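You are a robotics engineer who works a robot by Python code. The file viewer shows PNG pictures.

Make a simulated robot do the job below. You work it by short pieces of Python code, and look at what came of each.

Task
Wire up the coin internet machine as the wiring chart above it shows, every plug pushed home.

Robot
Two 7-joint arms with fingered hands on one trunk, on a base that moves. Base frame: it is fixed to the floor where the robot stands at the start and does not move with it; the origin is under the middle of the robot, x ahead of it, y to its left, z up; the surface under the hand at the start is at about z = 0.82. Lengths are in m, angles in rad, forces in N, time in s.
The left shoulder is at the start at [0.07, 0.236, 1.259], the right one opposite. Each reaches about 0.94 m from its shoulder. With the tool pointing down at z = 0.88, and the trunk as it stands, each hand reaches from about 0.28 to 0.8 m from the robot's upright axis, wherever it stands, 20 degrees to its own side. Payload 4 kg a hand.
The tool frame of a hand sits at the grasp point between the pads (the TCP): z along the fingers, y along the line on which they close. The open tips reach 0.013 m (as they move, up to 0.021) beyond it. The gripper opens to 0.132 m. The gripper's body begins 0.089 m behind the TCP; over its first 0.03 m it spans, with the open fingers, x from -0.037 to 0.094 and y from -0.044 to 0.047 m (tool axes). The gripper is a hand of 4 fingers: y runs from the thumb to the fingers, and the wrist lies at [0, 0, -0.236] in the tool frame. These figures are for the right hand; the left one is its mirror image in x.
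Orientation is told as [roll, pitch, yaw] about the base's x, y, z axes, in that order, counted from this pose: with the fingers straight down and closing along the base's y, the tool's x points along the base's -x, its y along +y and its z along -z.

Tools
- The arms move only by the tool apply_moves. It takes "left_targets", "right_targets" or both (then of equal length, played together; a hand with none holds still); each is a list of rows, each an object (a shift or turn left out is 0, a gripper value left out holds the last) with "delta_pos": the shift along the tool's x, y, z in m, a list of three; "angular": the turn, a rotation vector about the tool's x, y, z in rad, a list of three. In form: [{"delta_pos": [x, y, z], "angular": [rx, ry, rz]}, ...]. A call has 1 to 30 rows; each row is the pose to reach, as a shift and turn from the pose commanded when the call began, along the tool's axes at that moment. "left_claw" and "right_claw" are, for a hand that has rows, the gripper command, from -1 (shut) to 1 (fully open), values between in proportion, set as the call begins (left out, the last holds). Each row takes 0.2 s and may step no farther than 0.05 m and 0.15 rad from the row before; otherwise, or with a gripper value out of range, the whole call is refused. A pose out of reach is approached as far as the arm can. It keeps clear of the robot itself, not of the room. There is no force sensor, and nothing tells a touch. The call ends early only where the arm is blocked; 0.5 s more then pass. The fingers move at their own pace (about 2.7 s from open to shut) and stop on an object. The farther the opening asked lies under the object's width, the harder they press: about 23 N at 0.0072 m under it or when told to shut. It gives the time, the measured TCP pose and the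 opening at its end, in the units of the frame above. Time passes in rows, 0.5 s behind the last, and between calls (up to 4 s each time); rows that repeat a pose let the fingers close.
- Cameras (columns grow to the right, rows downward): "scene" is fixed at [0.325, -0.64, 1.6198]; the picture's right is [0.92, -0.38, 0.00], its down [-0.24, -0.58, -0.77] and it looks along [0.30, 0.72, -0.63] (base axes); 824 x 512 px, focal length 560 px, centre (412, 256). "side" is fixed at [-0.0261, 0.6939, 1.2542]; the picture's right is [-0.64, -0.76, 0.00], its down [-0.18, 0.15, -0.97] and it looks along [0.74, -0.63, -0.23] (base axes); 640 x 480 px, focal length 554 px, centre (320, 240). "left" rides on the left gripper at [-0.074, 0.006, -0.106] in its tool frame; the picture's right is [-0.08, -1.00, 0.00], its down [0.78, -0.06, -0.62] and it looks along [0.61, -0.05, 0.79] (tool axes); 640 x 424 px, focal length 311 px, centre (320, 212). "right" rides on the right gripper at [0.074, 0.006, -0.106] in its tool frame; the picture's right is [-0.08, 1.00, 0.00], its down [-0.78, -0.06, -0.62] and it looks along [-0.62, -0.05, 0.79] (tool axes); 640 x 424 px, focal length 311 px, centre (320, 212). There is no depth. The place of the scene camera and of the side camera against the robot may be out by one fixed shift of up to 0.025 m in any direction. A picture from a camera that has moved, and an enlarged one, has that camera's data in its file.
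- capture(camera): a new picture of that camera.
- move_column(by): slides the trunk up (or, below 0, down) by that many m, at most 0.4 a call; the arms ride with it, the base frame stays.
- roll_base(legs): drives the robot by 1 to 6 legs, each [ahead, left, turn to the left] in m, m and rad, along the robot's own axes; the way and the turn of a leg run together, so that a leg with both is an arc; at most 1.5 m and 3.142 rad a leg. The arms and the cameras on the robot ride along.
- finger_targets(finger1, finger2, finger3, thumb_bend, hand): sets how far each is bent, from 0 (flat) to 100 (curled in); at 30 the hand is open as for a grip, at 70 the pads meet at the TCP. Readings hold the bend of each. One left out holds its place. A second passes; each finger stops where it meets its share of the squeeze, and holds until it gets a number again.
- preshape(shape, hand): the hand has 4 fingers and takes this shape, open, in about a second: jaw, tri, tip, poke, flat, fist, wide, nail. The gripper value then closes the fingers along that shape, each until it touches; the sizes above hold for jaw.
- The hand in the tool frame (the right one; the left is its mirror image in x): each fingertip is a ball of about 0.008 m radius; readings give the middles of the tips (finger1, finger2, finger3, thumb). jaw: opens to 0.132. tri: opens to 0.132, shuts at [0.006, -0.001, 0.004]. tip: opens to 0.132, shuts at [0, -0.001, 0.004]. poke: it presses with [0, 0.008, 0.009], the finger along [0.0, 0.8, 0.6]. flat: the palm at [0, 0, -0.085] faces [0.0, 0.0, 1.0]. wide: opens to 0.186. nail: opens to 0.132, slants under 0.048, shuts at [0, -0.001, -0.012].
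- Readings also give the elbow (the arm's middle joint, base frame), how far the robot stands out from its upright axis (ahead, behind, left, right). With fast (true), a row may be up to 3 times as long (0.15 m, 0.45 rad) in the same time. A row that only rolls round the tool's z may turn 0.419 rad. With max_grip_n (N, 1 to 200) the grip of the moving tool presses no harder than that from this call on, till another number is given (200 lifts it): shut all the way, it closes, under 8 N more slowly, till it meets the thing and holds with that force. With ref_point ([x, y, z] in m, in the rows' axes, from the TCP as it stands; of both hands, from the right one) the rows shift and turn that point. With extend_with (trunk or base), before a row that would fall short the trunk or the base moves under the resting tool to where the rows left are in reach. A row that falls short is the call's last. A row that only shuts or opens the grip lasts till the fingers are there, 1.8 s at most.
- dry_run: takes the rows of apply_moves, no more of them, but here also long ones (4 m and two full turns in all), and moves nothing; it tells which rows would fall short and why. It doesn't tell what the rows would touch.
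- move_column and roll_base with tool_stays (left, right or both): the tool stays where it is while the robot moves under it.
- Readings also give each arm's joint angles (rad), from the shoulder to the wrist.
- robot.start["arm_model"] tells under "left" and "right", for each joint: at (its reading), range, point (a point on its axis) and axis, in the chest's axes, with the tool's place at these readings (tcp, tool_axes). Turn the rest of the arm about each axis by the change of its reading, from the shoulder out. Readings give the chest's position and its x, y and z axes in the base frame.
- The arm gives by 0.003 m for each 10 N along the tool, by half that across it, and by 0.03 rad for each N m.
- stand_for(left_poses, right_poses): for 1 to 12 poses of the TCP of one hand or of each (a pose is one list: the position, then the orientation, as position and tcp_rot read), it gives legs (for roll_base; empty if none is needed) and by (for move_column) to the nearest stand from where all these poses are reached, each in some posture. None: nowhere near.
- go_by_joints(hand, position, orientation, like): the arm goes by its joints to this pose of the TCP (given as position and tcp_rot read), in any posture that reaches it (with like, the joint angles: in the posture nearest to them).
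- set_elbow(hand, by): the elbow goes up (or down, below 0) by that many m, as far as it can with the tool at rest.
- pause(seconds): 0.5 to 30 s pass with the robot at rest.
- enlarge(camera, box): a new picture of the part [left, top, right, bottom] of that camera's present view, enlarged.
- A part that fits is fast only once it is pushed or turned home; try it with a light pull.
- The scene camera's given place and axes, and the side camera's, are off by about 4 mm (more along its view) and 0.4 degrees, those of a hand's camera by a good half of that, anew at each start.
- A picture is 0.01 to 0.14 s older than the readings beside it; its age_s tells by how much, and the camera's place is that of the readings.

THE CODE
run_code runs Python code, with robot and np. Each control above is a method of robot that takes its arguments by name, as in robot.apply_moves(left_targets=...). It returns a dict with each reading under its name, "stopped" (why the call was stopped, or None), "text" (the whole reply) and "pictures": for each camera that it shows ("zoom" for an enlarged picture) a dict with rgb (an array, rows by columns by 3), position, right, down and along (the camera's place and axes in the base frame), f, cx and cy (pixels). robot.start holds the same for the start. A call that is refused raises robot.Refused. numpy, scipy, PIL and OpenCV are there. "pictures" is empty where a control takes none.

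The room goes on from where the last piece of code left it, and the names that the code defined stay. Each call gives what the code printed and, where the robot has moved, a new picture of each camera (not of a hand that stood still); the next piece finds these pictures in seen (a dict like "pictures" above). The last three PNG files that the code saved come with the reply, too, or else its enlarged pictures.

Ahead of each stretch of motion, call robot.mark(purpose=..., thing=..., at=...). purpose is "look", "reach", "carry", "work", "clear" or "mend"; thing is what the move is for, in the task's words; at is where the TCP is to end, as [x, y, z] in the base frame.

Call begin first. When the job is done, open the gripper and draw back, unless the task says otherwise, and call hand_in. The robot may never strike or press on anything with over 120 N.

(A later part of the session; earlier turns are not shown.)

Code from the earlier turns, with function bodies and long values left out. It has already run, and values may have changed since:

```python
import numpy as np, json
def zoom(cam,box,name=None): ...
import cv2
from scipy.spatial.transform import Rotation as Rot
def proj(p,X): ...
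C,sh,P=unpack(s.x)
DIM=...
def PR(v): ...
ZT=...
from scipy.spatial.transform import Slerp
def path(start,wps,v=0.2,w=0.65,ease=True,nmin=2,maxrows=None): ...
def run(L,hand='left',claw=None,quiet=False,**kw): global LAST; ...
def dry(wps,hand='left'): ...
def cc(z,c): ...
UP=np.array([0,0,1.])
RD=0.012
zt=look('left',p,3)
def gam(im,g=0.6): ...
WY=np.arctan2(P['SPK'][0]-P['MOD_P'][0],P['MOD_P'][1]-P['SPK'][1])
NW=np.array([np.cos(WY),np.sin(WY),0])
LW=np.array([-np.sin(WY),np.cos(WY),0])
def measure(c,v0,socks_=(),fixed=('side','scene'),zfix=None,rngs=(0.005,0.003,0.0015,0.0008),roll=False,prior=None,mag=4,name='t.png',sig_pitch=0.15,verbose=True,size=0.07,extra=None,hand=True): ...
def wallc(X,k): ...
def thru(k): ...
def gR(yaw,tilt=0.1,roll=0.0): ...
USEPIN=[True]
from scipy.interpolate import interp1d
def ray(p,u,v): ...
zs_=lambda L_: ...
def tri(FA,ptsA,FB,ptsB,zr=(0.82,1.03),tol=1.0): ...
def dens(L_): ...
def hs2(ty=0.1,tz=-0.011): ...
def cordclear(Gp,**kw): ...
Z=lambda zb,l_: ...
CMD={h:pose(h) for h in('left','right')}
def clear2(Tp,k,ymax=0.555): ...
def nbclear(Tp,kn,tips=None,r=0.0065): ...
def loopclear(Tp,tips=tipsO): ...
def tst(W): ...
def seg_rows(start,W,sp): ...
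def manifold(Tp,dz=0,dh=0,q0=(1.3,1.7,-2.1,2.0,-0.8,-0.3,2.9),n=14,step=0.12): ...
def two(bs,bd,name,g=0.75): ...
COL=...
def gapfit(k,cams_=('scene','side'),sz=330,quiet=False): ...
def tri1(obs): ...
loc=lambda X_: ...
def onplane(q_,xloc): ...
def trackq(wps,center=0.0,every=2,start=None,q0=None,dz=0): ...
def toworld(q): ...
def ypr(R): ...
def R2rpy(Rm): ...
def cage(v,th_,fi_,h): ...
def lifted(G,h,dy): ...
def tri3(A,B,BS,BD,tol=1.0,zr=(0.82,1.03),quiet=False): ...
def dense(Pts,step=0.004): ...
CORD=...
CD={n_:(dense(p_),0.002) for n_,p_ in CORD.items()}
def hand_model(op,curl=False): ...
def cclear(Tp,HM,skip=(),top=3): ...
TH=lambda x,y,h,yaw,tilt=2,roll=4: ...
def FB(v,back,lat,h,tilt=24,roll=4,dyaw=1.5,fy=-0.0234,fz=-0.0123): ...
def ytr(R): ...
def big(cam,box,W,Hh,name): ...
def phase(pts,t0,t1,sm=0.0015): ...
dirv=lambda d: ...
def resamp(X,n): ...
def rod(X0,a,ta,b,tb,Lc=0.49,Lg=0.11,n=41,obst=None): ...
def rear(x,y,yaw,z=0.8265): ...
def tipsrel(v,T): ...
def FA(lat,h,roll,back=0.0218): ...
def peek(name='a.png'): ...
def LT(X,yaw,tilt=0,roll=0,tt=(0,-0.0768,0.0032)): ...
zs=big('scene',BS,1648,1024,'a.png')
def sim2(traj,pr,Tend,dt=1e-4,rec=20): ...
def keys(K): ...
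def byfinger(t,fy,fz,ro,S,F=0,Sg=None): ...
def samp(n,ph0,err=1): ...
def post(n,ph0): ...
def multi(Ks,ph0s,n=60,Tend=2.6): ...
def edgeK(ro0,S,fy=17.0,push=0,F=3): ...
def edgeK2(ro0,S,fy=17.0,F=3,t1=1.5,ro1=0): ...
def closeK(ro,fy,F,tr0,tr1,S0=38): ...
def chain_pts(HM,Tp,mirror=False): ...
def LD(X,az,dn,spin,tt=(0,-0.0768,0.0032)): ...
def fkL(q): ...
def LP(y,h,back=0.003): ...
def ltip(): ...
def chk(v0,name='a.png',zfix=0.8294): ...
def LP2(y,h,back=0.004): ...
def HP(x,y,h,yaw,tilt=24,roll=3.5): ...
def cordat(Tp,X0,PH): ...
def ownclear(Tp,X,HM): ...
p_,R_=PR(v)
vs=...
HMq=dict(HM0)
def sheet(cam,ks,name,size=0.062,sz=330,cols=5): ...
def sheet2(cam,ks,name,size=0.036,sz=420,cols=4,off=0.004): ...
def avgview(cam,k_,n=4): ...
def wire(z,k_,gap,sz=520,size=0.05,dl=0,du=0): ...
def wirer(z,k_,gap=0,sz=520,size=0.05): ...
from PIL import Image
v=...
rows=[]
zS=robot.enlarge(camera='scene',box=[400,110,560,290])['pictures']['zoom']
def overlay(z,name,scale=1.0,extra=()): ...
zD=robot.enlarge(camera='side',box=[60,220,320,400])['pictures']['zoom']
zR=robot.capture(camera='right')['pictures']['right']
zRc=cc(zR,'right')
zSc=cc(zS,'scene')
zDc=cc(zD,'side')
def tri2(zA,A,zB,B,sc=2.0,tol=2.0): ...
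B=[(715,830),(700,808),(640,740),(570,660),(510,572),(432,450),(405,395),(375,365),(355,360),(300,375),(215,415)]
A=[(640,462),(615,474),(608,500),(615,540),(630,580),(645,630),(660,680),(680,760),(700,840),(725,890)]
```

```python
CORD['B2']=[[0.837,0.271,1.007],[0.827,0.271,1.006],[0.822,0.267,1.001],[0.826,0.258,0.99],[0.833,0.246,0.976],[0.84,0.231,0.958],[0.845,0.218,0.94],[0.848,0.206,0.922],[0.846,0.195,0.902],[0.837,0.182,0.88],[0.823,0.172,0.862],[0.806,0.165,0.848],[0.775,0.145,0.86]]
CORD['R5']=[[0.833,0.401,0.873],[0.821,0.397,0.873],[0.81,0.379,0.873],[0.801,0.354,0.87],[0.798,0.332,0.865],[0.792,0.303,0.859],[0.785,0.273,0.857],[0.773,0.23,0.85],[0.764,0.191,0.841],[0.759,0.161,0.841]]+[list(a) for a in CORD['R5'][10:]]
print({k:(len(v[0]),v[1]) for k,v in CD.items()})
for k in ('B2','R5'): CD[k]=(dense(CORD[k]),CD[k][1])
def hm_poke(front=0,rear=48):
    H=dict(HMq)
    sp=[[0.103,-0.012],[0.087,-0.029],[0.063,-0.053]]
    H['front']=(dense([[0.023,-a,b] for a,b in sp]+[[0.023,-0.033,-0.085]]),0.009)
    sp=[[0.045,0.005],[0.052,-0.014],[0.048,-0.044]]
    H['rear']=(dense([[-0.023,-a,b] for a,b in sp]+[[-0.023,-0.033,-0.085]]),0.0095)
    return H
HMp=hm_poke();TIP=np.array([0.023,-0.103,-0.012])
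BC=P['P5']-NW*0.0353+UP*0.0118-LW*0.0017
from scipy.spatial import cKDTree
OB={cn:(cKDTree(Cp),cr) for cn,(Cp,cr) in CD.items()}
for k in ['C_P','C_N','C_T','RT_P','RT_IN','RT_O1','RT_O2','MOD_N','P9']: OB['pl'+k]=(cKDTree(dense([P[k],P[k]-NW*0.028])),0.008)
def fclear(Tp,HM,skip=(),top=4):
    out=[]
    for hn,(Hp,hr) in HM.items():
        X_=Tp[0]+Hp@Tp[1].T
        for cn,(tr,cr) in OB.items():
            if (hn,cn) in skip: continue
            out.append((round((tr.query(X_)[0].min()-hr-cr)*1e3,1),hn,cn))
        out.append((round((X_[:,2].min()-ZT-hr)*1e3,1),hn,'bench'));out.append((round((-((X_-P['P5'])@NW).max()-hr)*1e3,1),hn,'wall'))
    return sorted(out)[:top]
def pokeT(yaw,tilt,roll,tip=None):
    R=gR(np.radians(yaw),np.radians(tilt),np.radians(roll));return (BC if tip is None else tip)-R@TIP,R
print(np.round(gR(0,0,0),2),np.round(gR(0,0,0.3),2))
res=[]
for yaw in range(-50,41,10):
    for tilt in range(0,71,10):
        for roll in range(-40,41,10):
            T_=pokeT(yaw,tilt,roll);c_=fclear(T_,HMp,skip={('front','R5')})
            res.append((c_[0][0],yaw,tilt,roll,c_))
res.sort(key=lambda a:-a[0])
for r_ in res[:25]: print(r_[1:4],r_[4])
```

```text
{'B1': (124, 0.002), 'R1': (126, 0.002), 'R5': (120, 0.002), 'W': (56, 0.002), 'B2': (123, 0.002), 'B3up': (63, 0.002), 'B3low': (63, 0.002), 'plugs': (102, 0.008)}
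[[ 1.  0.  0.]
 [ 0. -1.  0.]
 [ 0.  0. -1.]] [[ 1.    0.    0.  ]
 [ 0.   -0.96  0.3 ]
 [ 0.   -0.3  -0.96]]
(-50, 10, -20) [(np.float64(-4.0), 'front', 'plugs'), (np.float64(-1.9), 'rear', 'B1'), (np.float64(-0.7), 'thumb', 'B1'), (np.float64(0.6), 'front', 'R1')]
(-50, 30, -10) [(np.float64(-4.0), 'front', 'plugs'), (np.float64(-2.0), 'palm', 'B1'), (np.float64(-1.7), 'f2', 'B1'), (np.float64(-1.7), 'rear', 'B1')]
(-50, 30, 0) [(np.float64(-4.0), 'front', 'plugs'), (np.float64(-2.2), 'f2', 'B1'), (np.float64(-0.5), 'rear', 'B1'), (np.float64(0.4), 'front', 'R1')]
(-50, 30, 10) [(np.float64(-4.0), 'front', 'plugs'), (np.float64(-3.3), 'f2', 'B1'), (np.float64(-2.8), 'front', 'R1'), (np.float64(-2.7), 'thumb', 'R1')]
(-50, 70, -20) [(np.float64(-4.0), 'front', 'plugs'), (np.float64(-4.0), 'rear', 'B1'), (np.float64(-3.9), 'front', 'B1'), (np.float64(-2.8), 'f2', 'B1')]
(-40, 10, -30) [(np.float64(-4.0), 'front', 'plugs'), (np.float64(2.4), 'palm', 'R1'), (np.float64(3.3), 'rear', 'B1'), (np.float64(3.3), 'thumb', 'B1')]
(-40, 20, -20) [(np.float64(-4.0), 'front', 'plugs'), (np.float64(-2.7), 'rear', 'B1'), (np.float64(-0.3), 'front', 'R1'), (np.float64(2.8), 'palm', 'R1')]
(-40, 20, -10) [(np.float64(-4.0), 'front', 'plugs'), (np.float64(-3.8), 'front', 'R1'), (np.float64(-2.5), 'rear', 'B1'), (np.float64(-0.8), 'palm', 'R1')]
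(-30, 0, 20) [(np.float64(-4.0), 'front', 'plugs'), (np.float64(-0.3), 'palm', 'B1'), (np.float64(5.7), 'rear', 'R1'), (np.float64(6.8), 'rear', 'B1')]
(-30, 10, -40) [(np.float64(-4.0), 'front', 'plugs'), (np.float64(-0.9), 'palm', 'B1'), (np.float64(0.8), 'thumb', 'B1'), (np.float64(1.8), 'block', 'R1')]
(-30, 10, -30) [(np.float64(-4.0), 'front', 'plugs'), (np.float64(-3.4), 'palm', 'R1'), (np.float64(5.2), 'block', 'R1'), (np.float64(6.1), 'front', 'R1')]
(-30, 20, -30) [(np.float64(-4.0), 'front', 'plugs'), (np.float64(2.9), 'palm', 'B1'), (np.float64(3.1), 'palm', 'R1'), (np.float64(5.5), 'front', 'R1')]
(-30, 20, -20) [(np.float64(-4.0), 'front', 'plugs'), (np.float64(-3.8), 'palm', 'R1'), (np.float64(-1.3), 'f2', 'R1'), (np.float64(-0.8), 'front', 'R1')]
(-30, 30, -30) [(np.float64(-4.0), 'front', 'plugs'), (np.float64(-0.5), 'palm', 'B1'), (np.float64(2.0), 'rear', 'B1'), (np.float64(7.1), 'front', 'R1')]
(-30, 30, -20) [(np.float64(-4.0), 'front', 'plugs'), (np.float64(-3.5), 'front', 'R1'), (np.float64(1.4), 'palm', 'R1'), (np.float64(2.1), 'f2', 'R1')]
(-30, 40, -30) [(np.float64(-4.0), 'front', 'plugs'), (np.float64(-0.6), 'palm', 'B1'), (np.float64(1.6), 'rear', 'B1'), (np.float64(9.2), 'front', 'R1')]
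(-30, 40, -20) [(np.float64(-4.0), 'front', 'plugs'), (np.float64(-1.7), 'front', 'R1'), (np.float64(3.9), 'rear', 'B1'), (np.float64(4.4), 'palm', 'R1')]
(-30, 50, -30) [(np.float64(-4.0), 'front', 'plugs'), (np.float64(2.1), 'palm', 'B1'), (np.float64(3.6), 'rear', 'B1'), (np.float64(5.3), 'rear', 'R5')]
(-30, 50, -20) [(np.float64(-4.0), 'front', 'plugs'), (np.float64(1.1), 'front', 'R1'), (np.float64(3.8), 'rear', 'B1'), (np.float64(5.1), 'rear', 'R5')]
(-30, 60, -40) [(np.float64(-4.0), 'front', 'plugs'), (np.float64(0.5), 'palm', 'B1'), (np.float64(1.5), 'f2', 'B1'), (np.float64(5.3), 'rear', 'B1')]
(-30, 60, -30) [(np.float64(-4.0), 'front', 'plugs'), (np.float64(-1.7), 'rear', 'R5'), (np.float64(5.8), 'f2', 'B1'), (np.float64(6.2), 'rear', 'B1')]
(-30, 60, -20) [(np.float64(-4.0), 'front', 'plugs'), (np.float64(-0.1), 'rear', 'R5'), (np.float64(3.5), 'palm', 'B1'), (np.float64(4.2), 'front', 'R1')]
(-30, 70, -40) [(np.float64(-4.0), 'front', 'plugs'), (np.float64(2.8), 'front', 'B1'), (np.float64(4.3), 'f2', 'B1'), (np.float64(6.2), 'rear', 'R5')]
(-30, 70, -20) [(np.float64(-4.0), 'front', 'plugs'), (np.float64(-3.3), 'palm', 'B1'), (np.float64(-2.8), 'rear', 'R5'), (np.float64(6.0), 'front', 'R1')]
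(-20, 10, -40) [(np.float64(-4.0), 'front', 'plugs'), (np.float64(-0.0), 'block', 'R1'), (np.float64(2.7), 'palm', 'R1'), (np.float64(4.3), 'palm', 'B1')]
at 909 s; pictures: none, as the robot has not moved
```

```python
OB.pop('plugs',None)
for k in ['AER','TIM','C_S','P12','MOD_P']: OB['pl'+k]=(cKDTree(dense([P[k],P[k]-NW*0.028])),0.008)
res=[]
for yaw in range(-30,61,5):
    for tilt in range(-10,76,5):
        for roll in range(-50,61,10):
            T_=pokeT(yaw,tilt,roll);pal=T_[0]+T_[1]@[0,0,-0.115]
            if pal[1]>0.325: continue
            c_=fclear(T_,HMp,skip={('front','R5')})
            res.append((c_[0][0],yaw,tilt,roll,[(float(a),b,c) for a,b,c in c_],np.round(pal,3)))
res.sort(key=lambda a:-a[0])
for r_ in res[:30]: print(r_[1:4],r_[4],r_[5])
```

```text
(-30, -10, 20) [(6.2, 'thumb', 'B3low'), (8.0, 'palm', 'B1'), (8.3, 'f2', 'R5'), (13.0, 'rear', 'B1')] [0.764 0.288 0.948]
(-30, -5, 20) [(3.9, 'palm', 'B1'), (7.4, 'thumb', 'B3low'), (8.7, 'f2', 'R5'), (10.1, 'rear', 'B1')] [0.756 0.293 0.947]
(15, 60, -20) [(3.4, 'rear', 'R5'), (4.6, 'rear', 'plC_P'), (5.5, 'f2', 'plC_P'), (6.9, 'palm', 'B1')] [0.76  0.291 0.949]
(15, 65, -20) [(1.8, 'rear', 'R5'), (2.0, 'cam', 'B3low'), (4.5, 'f2', 'plC_P'), (5.6, 'rear', 'plC_P')] [0.758 0.288 0.941]
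(15, 75, -40) [(1.5, 'palm', 'B1'), (2.0, 'rear', 'plC_P'), (3.4, 'rear', 'wall'), (4.3, 'block', 'B1')] [0.753 0.3   0.954]
(15, 55, -20) [(0.7, 'palm', 'B1'), (3.7, 'rear', 'plC_P'), (4.5, 'rear', 'R5'), (6.8, 'f2', 'plC_P')] [0.762 0.295 0.957]
(-25, 5, 20) [(0.4, 'thumb', 'B3low'), (2.4, 'palm', 'B1'), (4.7, 'f2', 'R5'), (8.9, 'rear', 'R1')] [0.75  0.295 0.943]
(20, 70, -40) [(0.3, 'palm', 'B1'), (0.4, 'thumb', 'wall'), (1.2, 'rear', 'wall'), (1.9, 'block', 'B1')] [0.76  0.299 0.961]
(-30, 0, 20) [(-0.3, 'palm', 'B1'), (5.7, 'rear', 'R1'), (6.8, 'rear', 'B1'), (8.8, 'thumb', 'B3low')] [0.749 0.298 0.946]
(0, 10, 20) [(-0.3, 'thumb', 'B3low'), (1.0, 'f2', 'R5'), (1.3, 'rear', 'R5'), (6.3, 'wrist', 'B2')] [0.794 0.27  0.94 ]
(10, 60, -20) [(-0.4, 'rear', 'R5'), (-0.0, 'palm', 'B1'), (4.7, 'rear', 'plC_P'), (6.9, 'f2', 'plC_P')] [0.751 0.298 0.949]
(20, 55, -20) [(-0.4, 'thumb', 'wall'), (3.9, 'rear', 'plC_P'), (6.5, 'palm', 'B1'), (6.8, 'f2', 'plC_P')] [0.771 0.289 0.957]
(-25, 0, 20) [(-0.6, 'thumb', 'B3low'), (4.3, 'f2', 'R5'), (5.9, 'palm', 'B1'), (13.0, 'thumb', 'bench')] [0.758 0.291 0.946]
(20, 50, -20) [(-0.6, 'palm', 'B1'), (1.0, 'thumb', 'wall'), (2.6, 'rear', 'plC_P'), (8.0, 'rear', 'R5')] [0.774 0.293 0.965]
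(5, 45, 10) [(-0.7, 'thumb', 'B3low'), (-0.2, 'f2', 'R5'), (0.6, 'rear', 'bench'), (1.5, 'rear', 'R5')] [0.756 0.282 0.922]
(-25, 10, 20) [(-1.0, 'palm', 'B1'), (1.6, 'thumb', 'B3low'), (4.4, 'rear', 'R1'), (5.2, 'f2', 'R5')] [0.743 0.3   0.94 ]
(10, 50, 10) [(-1.0, 'rear', 'bench'), (-0.7, 'rear', 'R5'), (0.0, 'thumb', 'B3low'), (0.8, 'f2', 'R5')] [0.762 0.276 0.914]
(-25, -5, 20) [(-1.1, 'thumb', 'B3low'), (4.0, 'f2', 'R5'), (9.2, 'palm', 'B1'), (14.9, 'thumb', 'bench')] [0.766 0.286 0.947]
(0, 15, 20) [(-1.1, 'thumb', 'B3low'), (-0.2, 'f2', 'R5'), (2.3, 'rear', 'R5'), (7.3, 'thumb', 'bench')] [0.786 0.272 0.937]
(15, 75, -30) [(-1.2, 'cam', 'B3low'), (-0.7, 'rear', 'plC_P'), (3.7, 'rear', 'wall'), (5.3, 'thumb', 'wall')] [0.755 0.289 0.939]
(20, 65, -30) [(-1.3, 'thumb', 'wall'), (-1.2, 'rear', 'plC_P'), (5.7, 'rear', 'wall'), (6.3, 'f2', 'wall')] [0.765 0.292 0.955]
(5, 25, 20) [(-1.4, 'thumb', 'B3low'), (-0.1, 'rear', 'R5'), (1.8, 'f2', 'R5'), (1.9, 'rear', 'bench')] [0.782 0.27  0.927]
(5, 20, 20) [(-1.5, 'rear', 'R5'), (-0.5, 'thumb', 'B3low'), (3.8, 'f2', 'R5'), (4.9, 'rear', 'bench')] [0.789 0.269 0.932]
(-25, -10, 20) [(-1.7, 'thumb', 'B3low'), (3.5, 'f2', 'R5'), (13.0, 'palm', 'B1'), (13.6, 'wrist', 'B2')] [0.774 0.282 0.948]
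(10, 65, -20) [(-1.7, 'rear', 'R5'), (4.9, 'rear', 'plC_P'), (5.3, 'f2', 'plC_P'), (6.0, 'palm', 'B1')] [0.749 0.295 0.941]
(15, 70, -30) [(-1.8, 'rear', 'plC_P'), (7.1, 'palm', 'B1'), (7.2, 'thumb', 'wall'), (7.4, 'rear', 'R5')] [0.755 0.294 0.947]
(-20, 25, 20) [(-1.9, 'palm', 'B1'), (-1.8, 'thumb', 'B3low'), (-0.3, 'rear', 'R1'), (1.9, 'rear', 'bench')] [0.731 0.305 0.927]
(20, 60, -20) [(-1.9, 'thumb', 'wall'), (5.3, 'rear', 'plC_P'), (5.7, 'f2', 'plC_P'), (7.0, 'f2', 'wall')] [0.77  0.285 0.949]
(10, 55, 10) [(-2.3, 'rear', 'bench'), (-2.1, 'f2', 'R5'), (-1.6, 'thumb', 'B3low'), (1.7, 'rear', 'R5')] [0.758 0.277 0.906]
(10, 75, -30) [(-2.3, 'rear', 'plC_P'), (1.4, 'cam', 'B3low'), (5.4, 'rear', 'R5'), (6.9, 'palm', 'B1')] [0.746 0.297 0.939]
at 909 s; pictures: none, as the robot has not moved
```

```python
BC=P['P5']-NW*0.0357+UP*0.0110-LW*0.0015
res=[]
for yaw in range(-70,-9,5):
    for tilt in range(-40,21,5):
        for roll in range(0,41,4):
            T_=pokeT(yaw,tilt,roll);pal=T_[0]+T_[1]@[0,0,-0.115]
            if pal[1]>0.33: continue
            c_=fclear(T_,HMp,skip={('front','R5')})
            res.append((c_[0][0],yaw,tilt,roll,[(float(a),b,c) for a,b,c in c_],np.round(pal,3),np.round(T_[1][:,2],2),np.round(T_[1]@[0,-0.69,0.72],2)))
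res.sort(key=lambda a:-a[0])
for r_ in res[:25]: print(r_[1:4],*r_[4:])
```

```text
(-35, -15, 24) [(8.7, 'thumb', 'bench'), (10.3, 'rear', 'B1'), (10.5, 'thumb', 'B3low'), (10.8, 'f2', 'R5')] [0.759 0.286 0.938] [ 0.01  0.47 -0.88] [ 0.37  0.85 -0.35]
(-35, -20, 20) [(8.2, 'rear', 'B1'), (8.9, 'ball', 'B3up'), (11.9, 'f2', 'R5'), (12.0, 'thumb', 'B3low')] [0.769 0.284 0.946] [-0.1   0.46 -0.88] [ 0.3   0.86 -0.4 ]
(-35, -15, 20) [(7.6, 'palm', 'B1'), (9.2, 'rear', 'B1'), (12.1, 'rear', 'R1'), (12.5, 'f2', 'R5')] [0.762 0.289 0.947] [-0.02  0.42 -0.91] [ 0.36  0.83 -0.42]
(-40, -20, 24) [(7.1, 'rear', 'B1'), (10.3, 'thumb', 'bench'), (11.2, 'ball', 'B3up'), (11.3, 'rear', 'R1')] [0.757 0.287 0.937] [-0.02  0.51 -0.86] [ 0.39  0.85 -0.34]
(-35, -10, 24) [(7.0, 'thumb', 'bench'), (8.8, 'rear', 'R1'), (9.4, 'palm', 'B1'), (11.2, 'rear', 'B1')] [0.752 0.291 0.938] [ 0.09  0.43 -0.9 ] [ 0.42  0.82 -0.37]
(-40, -15, 24) [(6.7, 'rear', 'R1'), (8.5, 'palm', 'B1'), (8.7, 'thumb', 'bench'), (8.8, 'rear', 'B1')] [0.75  0.293 0.938] [ 0.05  0.47 -0.88] [ 0.44  0.82 -0.35]
(-30, -10, 20) [(6.0, 'thumb', 'B3low'), (8.2, 'palm', 'B1'), (8.5, 'f2', 'R5'), (13.2, 'rear', 'B1')] [0.764 0.288 0.947] [ 0.02  0.38 -0.93] [ 0.34  0.83 -0.43]
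(-40, -20, 20) [(5.6, 'rear', 'B1'), (7.7, 'palm', 'B1'), (10.3, 'rear', 'R1'), (15.8, 'f2', 'R5')] [0.76  0.29  0.946] [-0.06  0.47 -0.88] [ 0.38  0.83 -0.4 ]
(-45, -25, 24) [(5.4, 'rear', 'B1'), (7.6, 'ball', 'B3up'), (9.7, 'rear', 'R1'), (11.8, 'thumb', 'bench')] [0.754 0.289 0.936] [-0.04  0.56 -0.83] [ 0.42  0.85 -0.32]
(-35, -20, 16) [(5.4, 'palm', 'B1'), (7.7, 'rear', 'B1'), (9.4, 'wrist', 'B2'), (13.0, 'ball', 'B2')] [0.772 0.288 0.955] [-0.13  0.41 -0.9 ] [ 0.29  0.84 -0.46]
(-25, -10, 16) [(5.3, 'f2', 'R5'), (5.3, 'palm', 'B1'), (5.6, 'thumb', 'B3low'), (10.8, 'wrist', 'B2')] [0.776 0.287 0.956] [-0.04  0.32 -0.95] [ 0.25  0.83 -0.49]
(-30, -5, 24) [(5.2, 'thumb', 'B3low'), (5.2, 'thumb', 'bench'), (7.9, 'f2', 'R5'), (10.9, 'palm', 'B1')] [0.754 0.289 0.937] [ 0.13  0.39 -0.91] [ 0.41  0.83 -0.37]
(-30, -15, 16) [(5.0, 'palm', 'B1'), (9.9, 'wrist', 'B2'), (10.0, 'f2', 'R5'), (11.7, 'rear', 'B1')] [0.774 0.288 0.956] [-0.09  0.36 -0.93] [ 0.27  0.83 -0.48]
(-45, -20, 24) [(4.9, 'rear', 'R1'), (7.0, 'rear', 'B1'), (8.1, 'palm', 'B1'), (10.3, 'thumb', 'bench')] [0.747 0.294 0.937] [ 0.03  0.51 -0.86] [ 0.47  0.81 -0.34]
(-30, -15, 20) [(4.6, 'thumb', 'B3low'), (8.1, 'f2', 'R5'), (12.7, 'palm', 'B1'), (13.0, 'rear', 'B1')] [0.772 0.283 0.947] [-0.06  0.42 -0.91] [ 0.28  0.86 -0.42]
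(-30, -5, 20) [(4.1, 'palm', 'B1'), (7.3, 'thumb', 'B3low'), (9.0, 'f2', 'R5'), (10.0, 'rear', 'R1')] [0.756 0.293 0.946] [ 0.09  0.34 -0.94] [ 0.39  0.81 -0.44]
(-50, -30, 24) [(3.9, 'ball', 'B3up'), (4.9, 'rear', 'B1'), (8.1, 'rear', 'R1'), (11.3, 'thumb', 'R1')] [0.751 0.29  0.933] [-0.05  0.61 -0.79] [ 0.45  0.84 -0.29]
(-35, -5, 24) [(3.9, 'rear', 'R1'), (4.2, 'palm', 'B1'), (5.2, 'thumb', 'bench'), (7.3, 'rear', 'B1')] [0.745 0.297 0.937] [ 0.16  0.38 -0.91] [ 0.48  0.79 -0.37]
(-40, -25, 20) [(3.7, 'ball', 'B3up'), (4.4, 'rear', 'B1'), (13.6, 'palm', 'B1'), (13.8, 'ball', 'B2')] [0.767 0.285 0.945] [-0.12  0.51 -0.85] [ 0.33  0.86 -0.38]
(-50, -30, 20) [(3.6, 'rear', 'B1'), (7.4, 'rear', 'R1'), (7.7, 'thumb', 'R1'), (8.8, 'ball', 'B3up')] [0.754 0.292 0.943] [-0.09  0.57 -0.81] [ 0.43  0.83 -0.35]
(-45, -25, 20) [(3.6, 'rear', 'B1'), (8.3, 'palm', 'B1'), (8.7, 'rear', 'R1'), (13.9, 'ball', 'B3up')] [0.757 0.291 0.945] [-0.08  0.52 -0.85] [ 0.4   0.83 -0.38]
(-40, -25, 16) [(3.5, 'rear', 'B1'), (6.4, 'palm', 'B1'), (9.6, 'wrist', 'B2'), (11.4, 'ball', 'B2')] [0.77  0.289 0.954] [-0.16  0.46 -0.87] [ 0.31  0.84 -0.44]
(-50, -25, 24) [(3.4, 'rear', 'R1'), (5.2, 'rear', 'B1'), (8.1, 'palm', 'B1'), (10.2, 'thumb', 'R1')] [0.745 0.296 0.936] [ 0.01  0.56 -0.83] [ 0.49  0.81 -0.32]
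(-30, 0, 24) [(3.4, 'thumb', 'bench'), (6.3, 'palm', 'B1'), (6.7, 'rear', 'R1'), (7.5, 'thumb', 'B3low')] [0.746 0.294 0.935] [ 0.2   0.35 -0.91] [ 0.46  0.8  -0.38]
(-50, -25, 28) [(2.9, 'thumb', 'bench'), (4.1, 'rear', 'R1'), (5.5, 'rear', 'B1'), (13.5, 'palm', 'B1')] [0.742 0.294 0.926] [ 0.05  0.6  -0.8 ] [ 0.51  0.82 -0.25]
at 909 s; pictures: none, as the robot has not moved
```

```python
def hm_b(b):
    H=dict(HMp);bs=[0,30,48];A=np.array([[[0.103,-0.012],[0.087,-0.029],[0.063,-0.053]],[[0.0745,0.0045],[0.07,-0.017],[0.058,-0.048]],[[0.045,0.005],[0.052,-0.014],[0.048,-0.044]]])
    sp=interp1d(bs,A,axis=0)(b);H['front']=(dense([[0.023,-a,c] for a,c in sp]+[[0.023,-0.033,-0.085]]),0.009);return H
HB={b:hm_b(b) for b in (0,10,20,30,48)}
ALLO=np.concatenate([tr.data for tr,cr in OB.values()]);ALLR=np.concatenate([np.full(len(tr.data),cr) for tr,cr in OB.values()])
TC=cKDTree(ALLO[ALLR<0.005]);TPl=cKDTree(np.r_[ALLO[ALLR>0.005],dense([P['P5'],P['P5']-NW*0.026])])
HP_={b:(np.concatenate([v[0][::2] for v in H.values()]),np.concatenate([np.full(len(v[0][::2]),v[1]) for v in H.values()])) for b,H in HB.items()}
def qc(T_,b):
    X_=T_[0]+HP_[b][0]@T_[1].T;r_=HP_[b][1]
    return min((TC.query(X_)[0]-r_).min()-0.002,(TPl.query(X_)[0]-r_).min()-0.008,(X_[:,2]-r_).min()-ZT,(-(X_-P['P5'])@NW-r_).min())
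def lerpT(A,B,n):
    sl=Slerp([0,1],Rot.from_matrix([A[1],B[1]]));return [(A[0]+(B[0]-A[0])*s,sl(s).as_matrix()) for s in np.linspace(0,1,n)]
T0=CMD['right'];ORI=(-35,-15,22)
PRE=pokeT(*ORI,tip=BC-NW*0.009+UP*0.008-LW*0.004)
print('pre',qc(PRE,0),fclear(PRE,HB[0]))
def cost(x,verbose=False):
    W=pokeT(x[3],x[4],x[5],tip=x[:3])
    a=[qc(T_,48) for T_ in lerpT(T0,W,8)[1:]];s=[qc(W,b) for b in (30,20,10,0)];c=[qc(T_,0) for T_ in lerpT(W,PRE,8)[1:-1]]
    if verbose: print(np.round(np.array(a)*1e3,1),np.round(np.array(s)*1e3,1),np.round(np.array(c)*1e3,1))
    al=np.array(a+s+c);return np.exp(-al/0.005).sum()+8*(np.linalg.norm(W[0]-T0[0])+np.linalg.norm(W[0]-PRE[0]))
from scipy.optimize import minimize
best=None
for st in ([0.80,0.36,0.91,-35,-5,15],[0.79,0.34,0.92,-40,0,10],[0.81,0.37,0.90,-35,-15,20]):
    r_=minimize(lambda u:cost(u*[0.01,0.01,0.01,5,5,5]),np.array(st)/[0.01,0.01,0.01,5,5,5],method='Powell',options=dict(maxfev=700,xtol=0.02));x=r_.x*[0.01,0.01,0.01,5,5,5]
    print(np.round(x,3),r_.fun);cost(x,True)
    if best is None or r_.fun<best[0]: best=(r_.fun,x)
x=best[1];W1=pokeT(x[3],x[4],x[5],tip=x[:3]);print(W1[0],PRE[0]);FIN=pokeT(*ORI)
trackq([W1,PRE,FIN]);print(dry([W1,PRE,FIN,(FIN[0]+NW*0.012,FIN[1])]))
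```

```text
pre 0.0031951089966604906 [(np.float64(3.2), 'rear', 'B1'), (np.float64(5.4), 'rear', 'R1'), (np.float64(7.4), 'front', 'R5'), (np.float64(12.1), 'palm', 'B1')]
[  0.823   0.299   0.926 -43.974   2.912  11.161] 1.5895574118142153
[36.8 33.9 31.5 29.5 27.8 26.4 23.2] [25.6 25.6 25.6 25.6] [23.3 22.4 21.  16.3 11.5  7.7]
[   0.807    0.233    0.935 -120.172  -50.361   35.812] 1.2004386761224313
[38.3 32.4 25.  24.2 29.3 32.3 19.5] [27.4 25.5 23.7 21.3] [27.6 28.1 27.2 21.7 16.6 10.9]
[   0.809    0.24     0.934 -115.834  -51.111   35.801] 1.1987707433569987
[37.9 32.9 24.9 23.  27.5 32.9 20.4] [28.8 27.3 25.6 23.7] [28.5 28.3 26.1 21.  16.2 10.3]
[0.7387 0.3005 0.882 ] [0.7512 0.3346 0.8475]
0 [0.706 0.254 0.915] [ 1.17  1.6  -1.81  2.15 -0.71 -0.72  1.08] 0.36 0.202
2 [0.711 0.259 0.913] [ 1.15  1.64 -1.83  2.13 -0.54 -0.63  1.15] 0.38 0.208
4 [0.716 0.265 0.909] [ 1.13  1.67 -1.88  2.1  -0.35 -0.53  1.26] 0.41 0.214
6 [0.721 0.271 0.905] [ 1.1   1.68 -1.94  2.07 -0.15 -0.46  1.39] 0.44 0.217
8 [0.725 0.277 0.901] [ 1.07  1.67 -2.01  2.04  0.07 -0.41  1.54] 0.47 0.216
10 [0.729 0.283 0.896] [ 1.03  1.62 -2.09  2.    0.3  -0.38  1.71] 0.48 0.214
12 [0.733 0.29  0.891] [ 0.98  1.55 -2.15  1.95  0.53 -0.39  1.89] 0.41 0.212
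14 [0.737 0.296 0.885] [ 0.92  1.46 -2.2   1.9   0.76 -0.43  2.08] 0.37 0.215
16 [0.74  0.303 0.88 ] [ 0.91  1.43 -2.2   1.86  0.77 -0.4   2.17] 0.37 0.216
18 [0.741 0.308 0.876] [ 1.02  1.51 -2.16  1.84  0.47 -0.21  2.08] 0.4 0.209
20 [0.743 0.313 0.871] [ 1.11  1.53 -2.1   1.79  0.17 -0.06  1.96] 0.46 0.206
22 [0.745 0.32  0.864] [ 1.19  1.5  -2.05  1.72 -0.12  0.07  1.81] 0.52 0.199
24 [0.749 0.33  0.853] [ 1.26  1.4  -2.02  1.6  -0.37  0.17  1.65] 0.54 0.188
26 [0.76  0.339 0.839] [ 1.27  1.3  -2.03  1.48 -0.44  0.23  1.59] 0.54 0.184
every row is in reach
right fingertips at the last pose, as now bent (base frame): [[0.776, 0.387, 0.858], [0.774, 0.338, 0.85], [0.815, 0.365, 0.847], [0.768, 0.328, 0.85]]
at 909 s; pictures: scene, side
```

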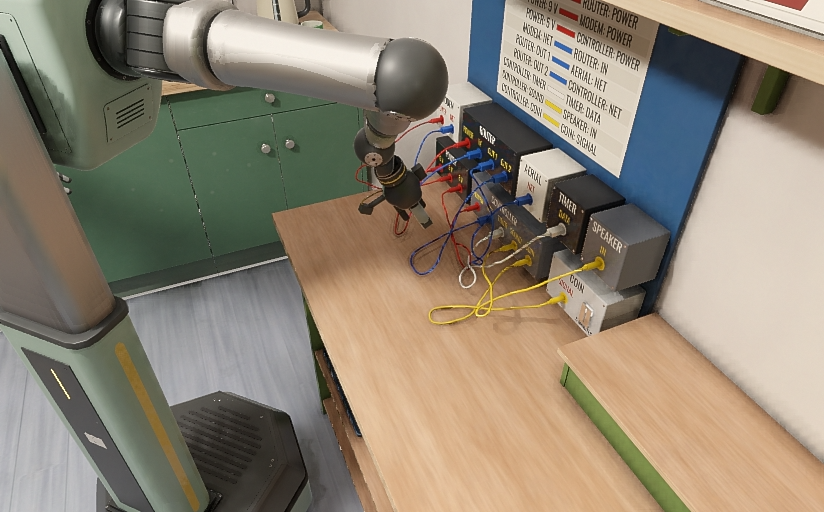

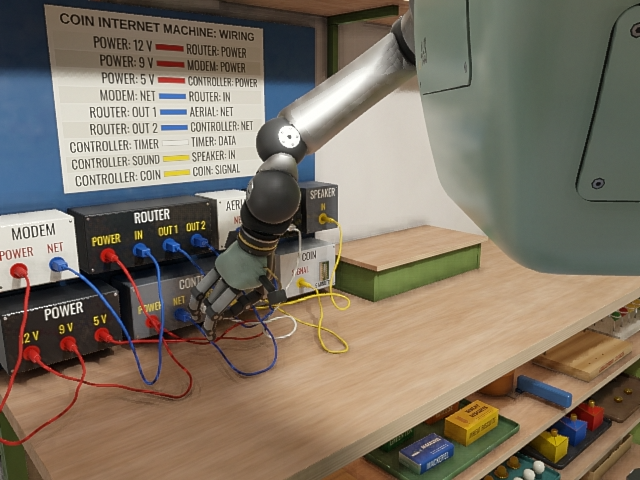

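```python
for b in HB:
    HB[b]=dict(HB[b])
    if b<=10: HB[b]['rear']=(dense([[-0.023,-a,c] for a,c in [[0.004,0.002],[0.021,-0.011],[0.037,-0.043]]]+[[-0.023,-0.033,-0.085]]),0.0095)
HP_={b:(np.concatenate([v[0][::2] for v in H.values()]),np.concatenate([np.full(len(v[0][::2]),v[1]) for v in H.values()])) for b,H in HB.items()}
W1=pokeT(-42,0,13,tip=np.array([0.822,0.305,0.924]))
for ORI in [(-35,-15,22),(-35,-15,20),(-38,-17,21),(-40,-17,22)]:
    FIN=pokeT(*ORI);PRE=pokeT(*ORI,tip=BC-NW*0.008+UP*0.007-LW*0.004)
    print(ORI,[(float(a),b,c) for a,b,c in fclear(FIN,HB[0],skip={('front','R5')},top=5)],[(float(a),b,c) for a,b,c in fclear(PRE,HB[0],top=3)],[(float(a),b,c) for a,b,c in fclear((FIN[0]+NW*0.008,FIN[1]),HB[0],skip={('front','R5')},top=3)])
ORI=(-37,-16,21);FIN=pokeT(*ORI);PRE=pokeT(*ORI,tip=BC-NW*0.008+UP*0.007-LW*0.004)
W2=pokeT(-37,-14,20,tip=np.array([0.826,0.368,0.902]))
print([round(qc(T_,48)*1e3) for T_ in lerpT(T0,W1,8)],[round(qc(W1,b)*1e3) for b in (30,20,10,0)],[round(qc(T_,0)*1e3) for T_ in path(W1,[W2,PRE],v=0.06,w=0.3)])
print('extension dir',FIN[1]@[0,-0.72,-0.69])
trackq([W1,W2,PRE,FIN]);print(dry([W1,W2,PRE,FIN]))
```

```text
(-35, -15, 22) [(11.3, 'palm', 'B1'), (11.6, 'f2', 'R5'), (11.6, 'thumb', 'B3low'), (12.9, 'rear', 'R1'), (13.1, 'rear', 'B1')] [(6.4, 'front', 'R5'), (6.7, 'rear', 'R1'), (7.5, 'rear', 'B1')] [(4.1, 'f2', 'R5'), (10.1, 'thumb', 'B3low'), (11.9, 'palm', 'B1')]
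(-35, -15, 20) [(7.6, 'palm', 'B1'), (10.8, 'rear', 'B1'), (12.2, 'rear', 'R1'), (12.5, 'f2', 'R5'), (13.8, 'thumb', 'B3low')] [(4.9, 'rear', 'B1'), (6.1, 'rear', 'R1'), (6.4, 'front', 'R5')] [(5.0, 'f2', 'R5'), (8.2, 'palm', 'B1'), (12.0, 'thumb', 'B3low')]
(-38, -17, 21) [(8.3, 'palm', 'B1'), (9.9, 'rear', 'B1'), (10.2, 'rear', 'R1'), (14.2, 'f2', 'R5'), (16.1, 'thumb', 'bench')] [(3.8, 'rear', 'R1'), (3.9, 'rear', 'B1'), (6.4, 'front', 'R5')] [(6.8, 'f2', 'R5'), (8.8, 'palm', 'B1'), (14.8, 'rear', 'B1')]
(-40, -17, 22) [(7.8, 'palm', 'B1'), (7.8, 'rear', 'R1'), (8.8, 'rear', 'B1'), (13.8, 'thumb', 'bench'), (15.4, 'f2', 'R5')] [(1.6, 'rear', 'R1'), (2.5, 'rear', 'B1'), (6.4, 'front', 'R5')] [(8.0, 'f2', 'R5'), (8.2, 'palm', 'B1'), (13.8, 'thumb', 'bench')]
[40, 36, 33, 31, 29, 27, 25, 20] [21, 21, 21, 21] [19, 16, 15, 16, 16, 14, 13, 12, 8, 6, 4]
extension dir [0.4134 0.2325 0.8772]
0 [0.707 0.252 0.916] [ 1.18  1.58 -1.8   2.14 -0.76 -0.71  1.11] 0.37 0.201
2 [0.716 0.25  0.913] [ 1.2   1.58 -1.77  2.08 -0.82 -0.58  1.3 ] 0.44 0.199
4 [0.725 0.248 0.906] [ 1.21  1.56 -1.76  1.98 -0.85 -0.43  1.47] 0.53 0.196
6 [0.734 0.248 0.897] [ 1.21  1.55 -1.76  1.89 -0.83 -0.28  1.63] 0.63 0.194
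8 [0.742 0.254 0.884] [ 1.19  1.54 -1.77  1.77 -0.74 -0.09  1.67] 0.73 0.193
10 [0.749 0.31  0.86 ] [ 1.14  1.41 -1.8   1.59 -0.57  0.17  1.57] 0.76 0.192
12 [0.757 0.341 0.842] [ 1.12  1.31 -1.81  1.48 -0.52  0.21  1.59] 0.76 0.194
every row is in reach
right fingertips at the last pose, as now bent (base frame): [[0.763, 0.389, 0.86], [0.759, 0.34, 0.852], [0.801, 0.365, 0.848], [0.753, 0.33, 0.852]]
at 909 s; pictures: scene, side
```

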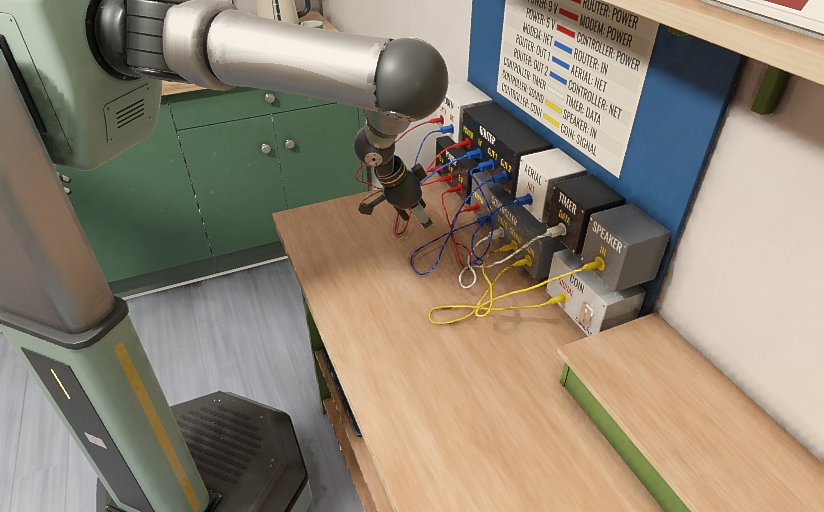

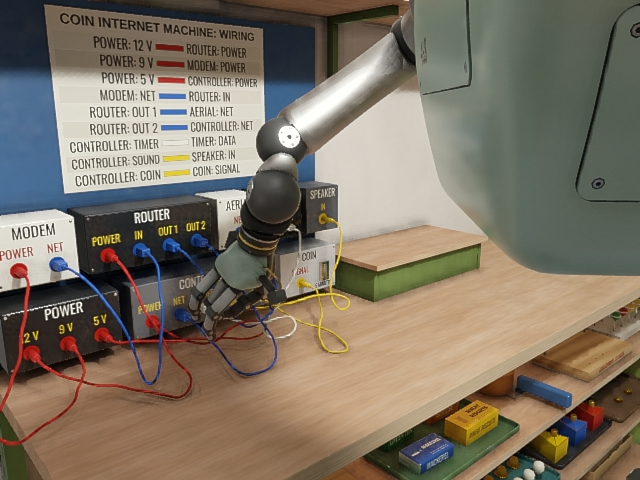

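```python
ORI=(-35,-15,22);FIN=pokeT(*ORI);PRE=pokeT(*ORI,tip=BC-NW*0.005+UP*0.007-LW*0.006)
W2=pokeT(-36,-13,20,tip=np.array([0.827,0.366,0.902]))
robot.mark(purpose='reach',thing='red plug in POWER 5 V, to press it fully home',at=FIN[0].tolist())
run(path(CMD['right'],[W1],v=0.12,w=0.6),max_grip_n=200)
LAST=robot.finger_targets(finger3=0,finger1=74,hand='right');print(LAST['right_bend'],LAST['right_fingertips'],LAST['right_joint angles'])
def views(name='a.png',T_=None,HM=None):
    tl=[]
    for cam,box in(('scene',[370,110,530,270]),('side',[40,215,300,410])):
        z=cc(zoom(cam,box),cam);g=np.ascontiguousarray(gam(z['rgb'],0.75));s=720/g.shape[0];g=cv2.resize(g,None,fx=s,fy=s,interpolation=cv2.INTER_CUBIC)
        if HM is not None:
            for hn,(Hp,hr) in HM.items():
                for u,w in proj(z,T_[0]+Hp[::2]@T_[1].T): cv2.circle(g,(int(u*s),int(w*s)),1,(0,255,0),-1)
        tl.append(g)
    Image.fromarray(np.hstack(tl)).save(name)
views('a.png',CMD['right'],HB[0])
```

```text
t 911.4 stopped None | pos [0.7387 0.2497 0.8896] err mm [-0.9  1.9  0.5] rot err [ 0.0002 -0.0029 -0.005 ] | grip 0.0443 q [1.171, 1.56, -1.731, 1.836, -0.799, -0.192, 1.738] chest z 1.362
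[68.0, 76.0, 24.0, 60.0] [[0.0221, 0.011, 0.0025], [-0.0007, 0.0029, -0.01], [-0.0237, 0.0812, -0.0023], [0.0004, -0.007, -0.0144]] [1.171, 1.56, -1.73, 1.838, -0.801, -0.194, 1.738]
at 913 s; pictures: scene, right, side
```

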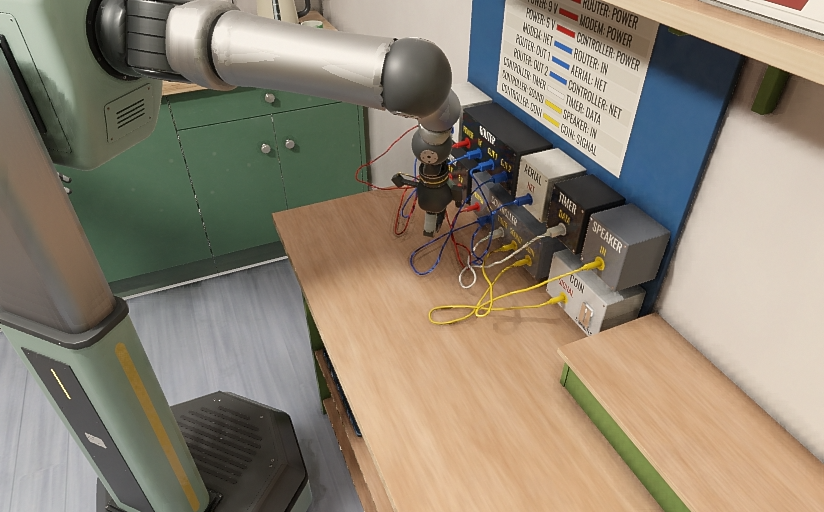

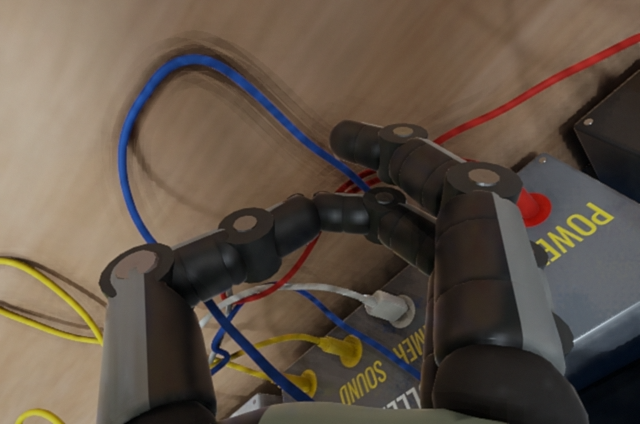

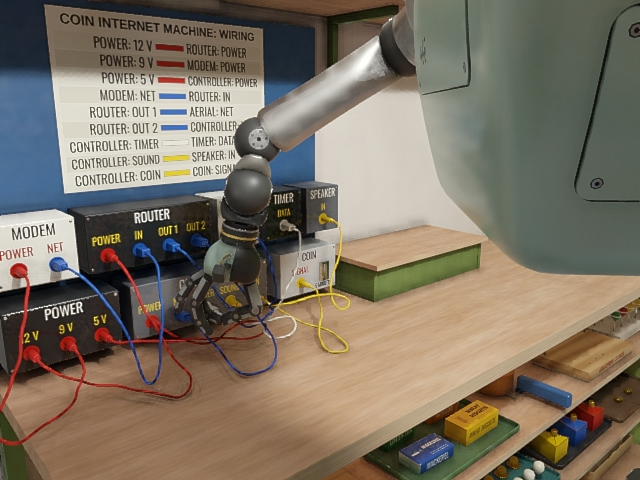

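```python
views('a.png',CMD['right'],HB[0])
r=robot.capture(camera='right');print(r['text'][:200])
sheet('right',['C_T','C_S','C_C'],'b.png',size=0.06,sz=520,cols=3)
```

```text
taken
at 913 s; pictures: b.png
```

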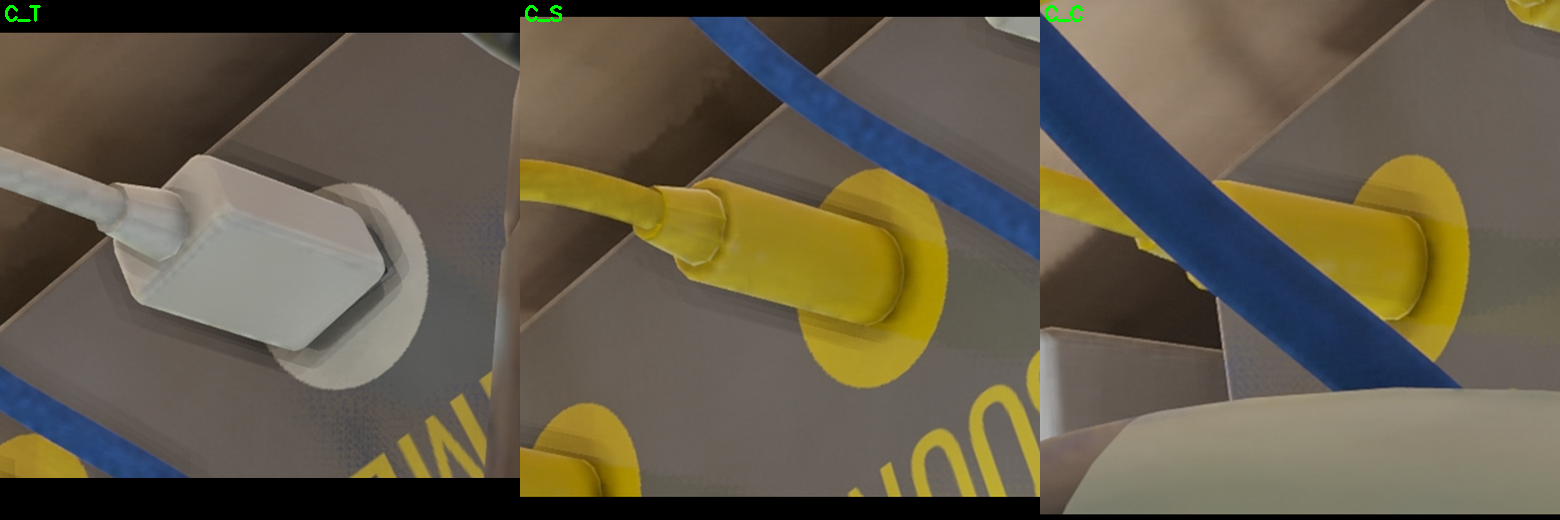

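```python
USEPIN[0]=False
k='C_T';v0=np.r_[P[k]-NW*0.001,WY,np.radians(-1),0]
v,T,vs=measure('w',v0,socks_=['C_T','C_S','C_C','C_P'],fixed=('scene',),rngs=(0.003,0.0015,0.0008,0.0006),roll=True,prior=thru(k),mag=5,name='t.png',size=0.055)
p_,R_=PR(v);print(np.round(wallc(p_,k)*1e3,2),np.degrees(v[3]-WY),np.degrees(v[4:]))
def wirew(z,k_,gap=0,sz=700,size=0.05):
    c_=COL[k_];X=P[k_]-NW*0.014;q=proj(z,X);s=size*z['f']/((X-z['position'])@z['along']);sc_=sz/s
    M=np.array([[sc_,0,sz/2-q[0]*sc_+0.5*sc_-0.5],[0,sc_,sz/2-q[1]*sc_+0.5*sc_-0.5]]);g=np.ascontiguousarray(gam(cv2.warpAffine(z['rgb'],M,(sz,sz),flags=cv2.INTER_CUBIC),0.7))
    f_=lambda Y:(proj(z,Y)-q)*sc_+sz/2
    a=np.linspace(0,2*np.pi,60)
    for u,w in f_(P[k_]+RD*(np.outer(np.cos(a),LW)+np.outer(np.sin(a),UP))): cv2.circle(g,(int(round(u)),int(round(w))),1,(255,255,0),-1)
    for x_,hw,hh,col in((gap,DIM[c_][1]/2,DIM[c_][2]/2,(255,0,0)),(gap+DIM[c_][0],DIM[c_][1]/2,DIM[c_][2]/2,(255,0,0)),(0,DIM[c_][4]/2,DIM[c_][5]/2,(0,255,0))):
        pts=f_(dense([P[k_]-NW*x_+LW*a_*hw+UP*b_*hh for a_,b_ in((1,1),(1,-1),(-1,-1),(-1,1),(1,1))],0.001))
        for u,w in pts: cv2.circle(g,(int(round(u)),int(round(w))),1,col,-1)
    cv2.putText(g,k_,(4,20),cv2.FONT_HERSHEY_SIMPLEX,0.65,(0,255,0),2);return g
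zs,_,_=avgview('scene','C_T',6);zt,_,_=avgview('scene','TIM',6)
Image.fromarray(np.hstack([wirew(vs[0],'C_T',sz=600),wirew(zs,'C_T',sz=600),wirew(zt,'TIM',sz=600)])).save('b.png')
```

```text
plug [0.8732 0.2027 0.8722] [ 7.7 -1.6 -0.3] [('right', 165, 0.05), ('scene', 16, 0.4)] sockets ['C_T', 'C_S', 'C_P']
tcp [0.7392 0.2481 0.89  ] vs cmd mm [-0.4  0.3  0.8] [-0.0032 -0.0059 -0.0043]
Traceback (most recent call last):
  File "code523", line 3, in <module>
    v,T,vs=measure('w',v0,socks_=['C_T','C_S','C_C','C_P'],fixed=('scene',),rngs=(0.003,0.0015,0.0008,0.0006),roll=True,prior=thru(k),mag=5,name='t.png',size=0.055)
           ~~~~~~~^^^^^^^^^^^^^^^^^^^^^^^^^^^^^^^^^^^^^^^^^^^^^^^^^^^^^^^^^^^^^^^^^^^^^^^^^^^^^^^^^^^^^^^^^^^^^^^^^^^^^^^^^^^^^^^^^^^^^^^^^^^^^^^^^^^^^^^^^^^^^^^^^^
  File "code25", line 36, in show
    im=overlay(z,c,p,R)
  File "code514", line 6, in overlay
    g=np.ascontiguousarray(gam(z['rgb'],0.75));g=cv2.resize(g,None,fx=scale,fy=scale,interpolation=cv2.INTER_CUBIC)
                                                 ~~~~~~~~~~^^^^^^^^^^^^^^^^^^^^^^^^^^^^^^^^^^^^^^^^^^^^^^^^^^^^^^^^
cv2.error: OpenCV(4.12.0) :-1: error: (-5:Bad argument) in function 'resize'
> Overload resolution failed:
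>  - Argument 'fx' can not be treated as a double
>  - Argument 'fx' can not be treated as a double
at 913 s; pictures: 7511_zoom.png, 7513_zoom.png, 7514_zoom.png
```

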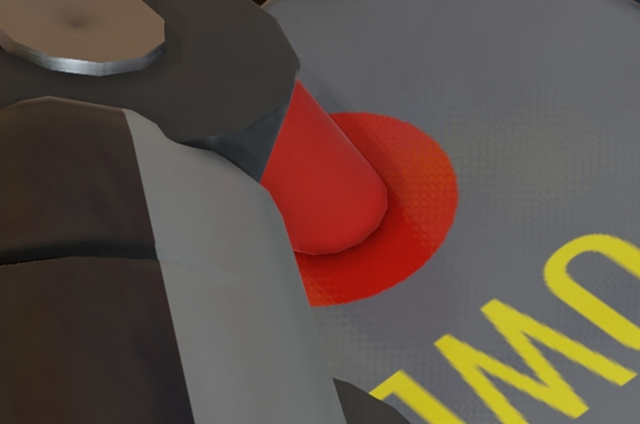

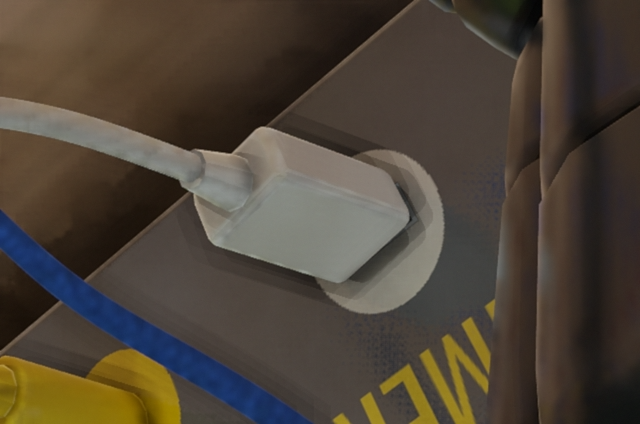

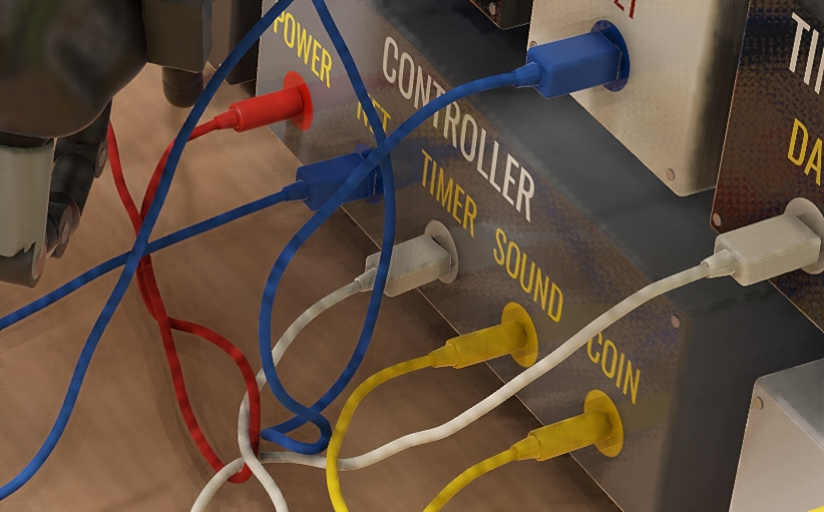

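```python
print(np.round(wallc(np.array([0.8732,0.2027,0.8722]),'C_T')*1e3,2),P['C_T'])
```

```text
    if c in'bw' and z['cam']=='right' and R[2,2]>0.7 and rng<0.0016:
        Lb,wb,hb,Lp,wp,hp=DIM[c][:6];w=wb/2-0.0015
        segs=[((-0.00035,-w,hb/2-0.00035),(-0.00035,w,hb/2-0.00035))]
        segs+=[((0.0035,s_*(wp/2-0.0002),hp/2),(Lp-0.0028,s_*(wp/2-0.0002),hp/2)) for s_ in(-1,1)] if USEPIN[0] else []
        X2,N2,T2=grad_edges(z,p,R,segs,min(max(rng,0.0007),0.0015),step=0.00015);keep=X[:,0]<-0.0012 if len(X) else np.zeros(0,bool)
        X,N,tg=np.r_[X[keep],X2],np.r_[N[keep],N2],np.r_[tg[keep],T2]
    return X,N,tg

[-1.28 -0.48 -0.08] [0.8745 0.2032 0.8723]
at 913 s; pictures: none, as the robot has not moved
```

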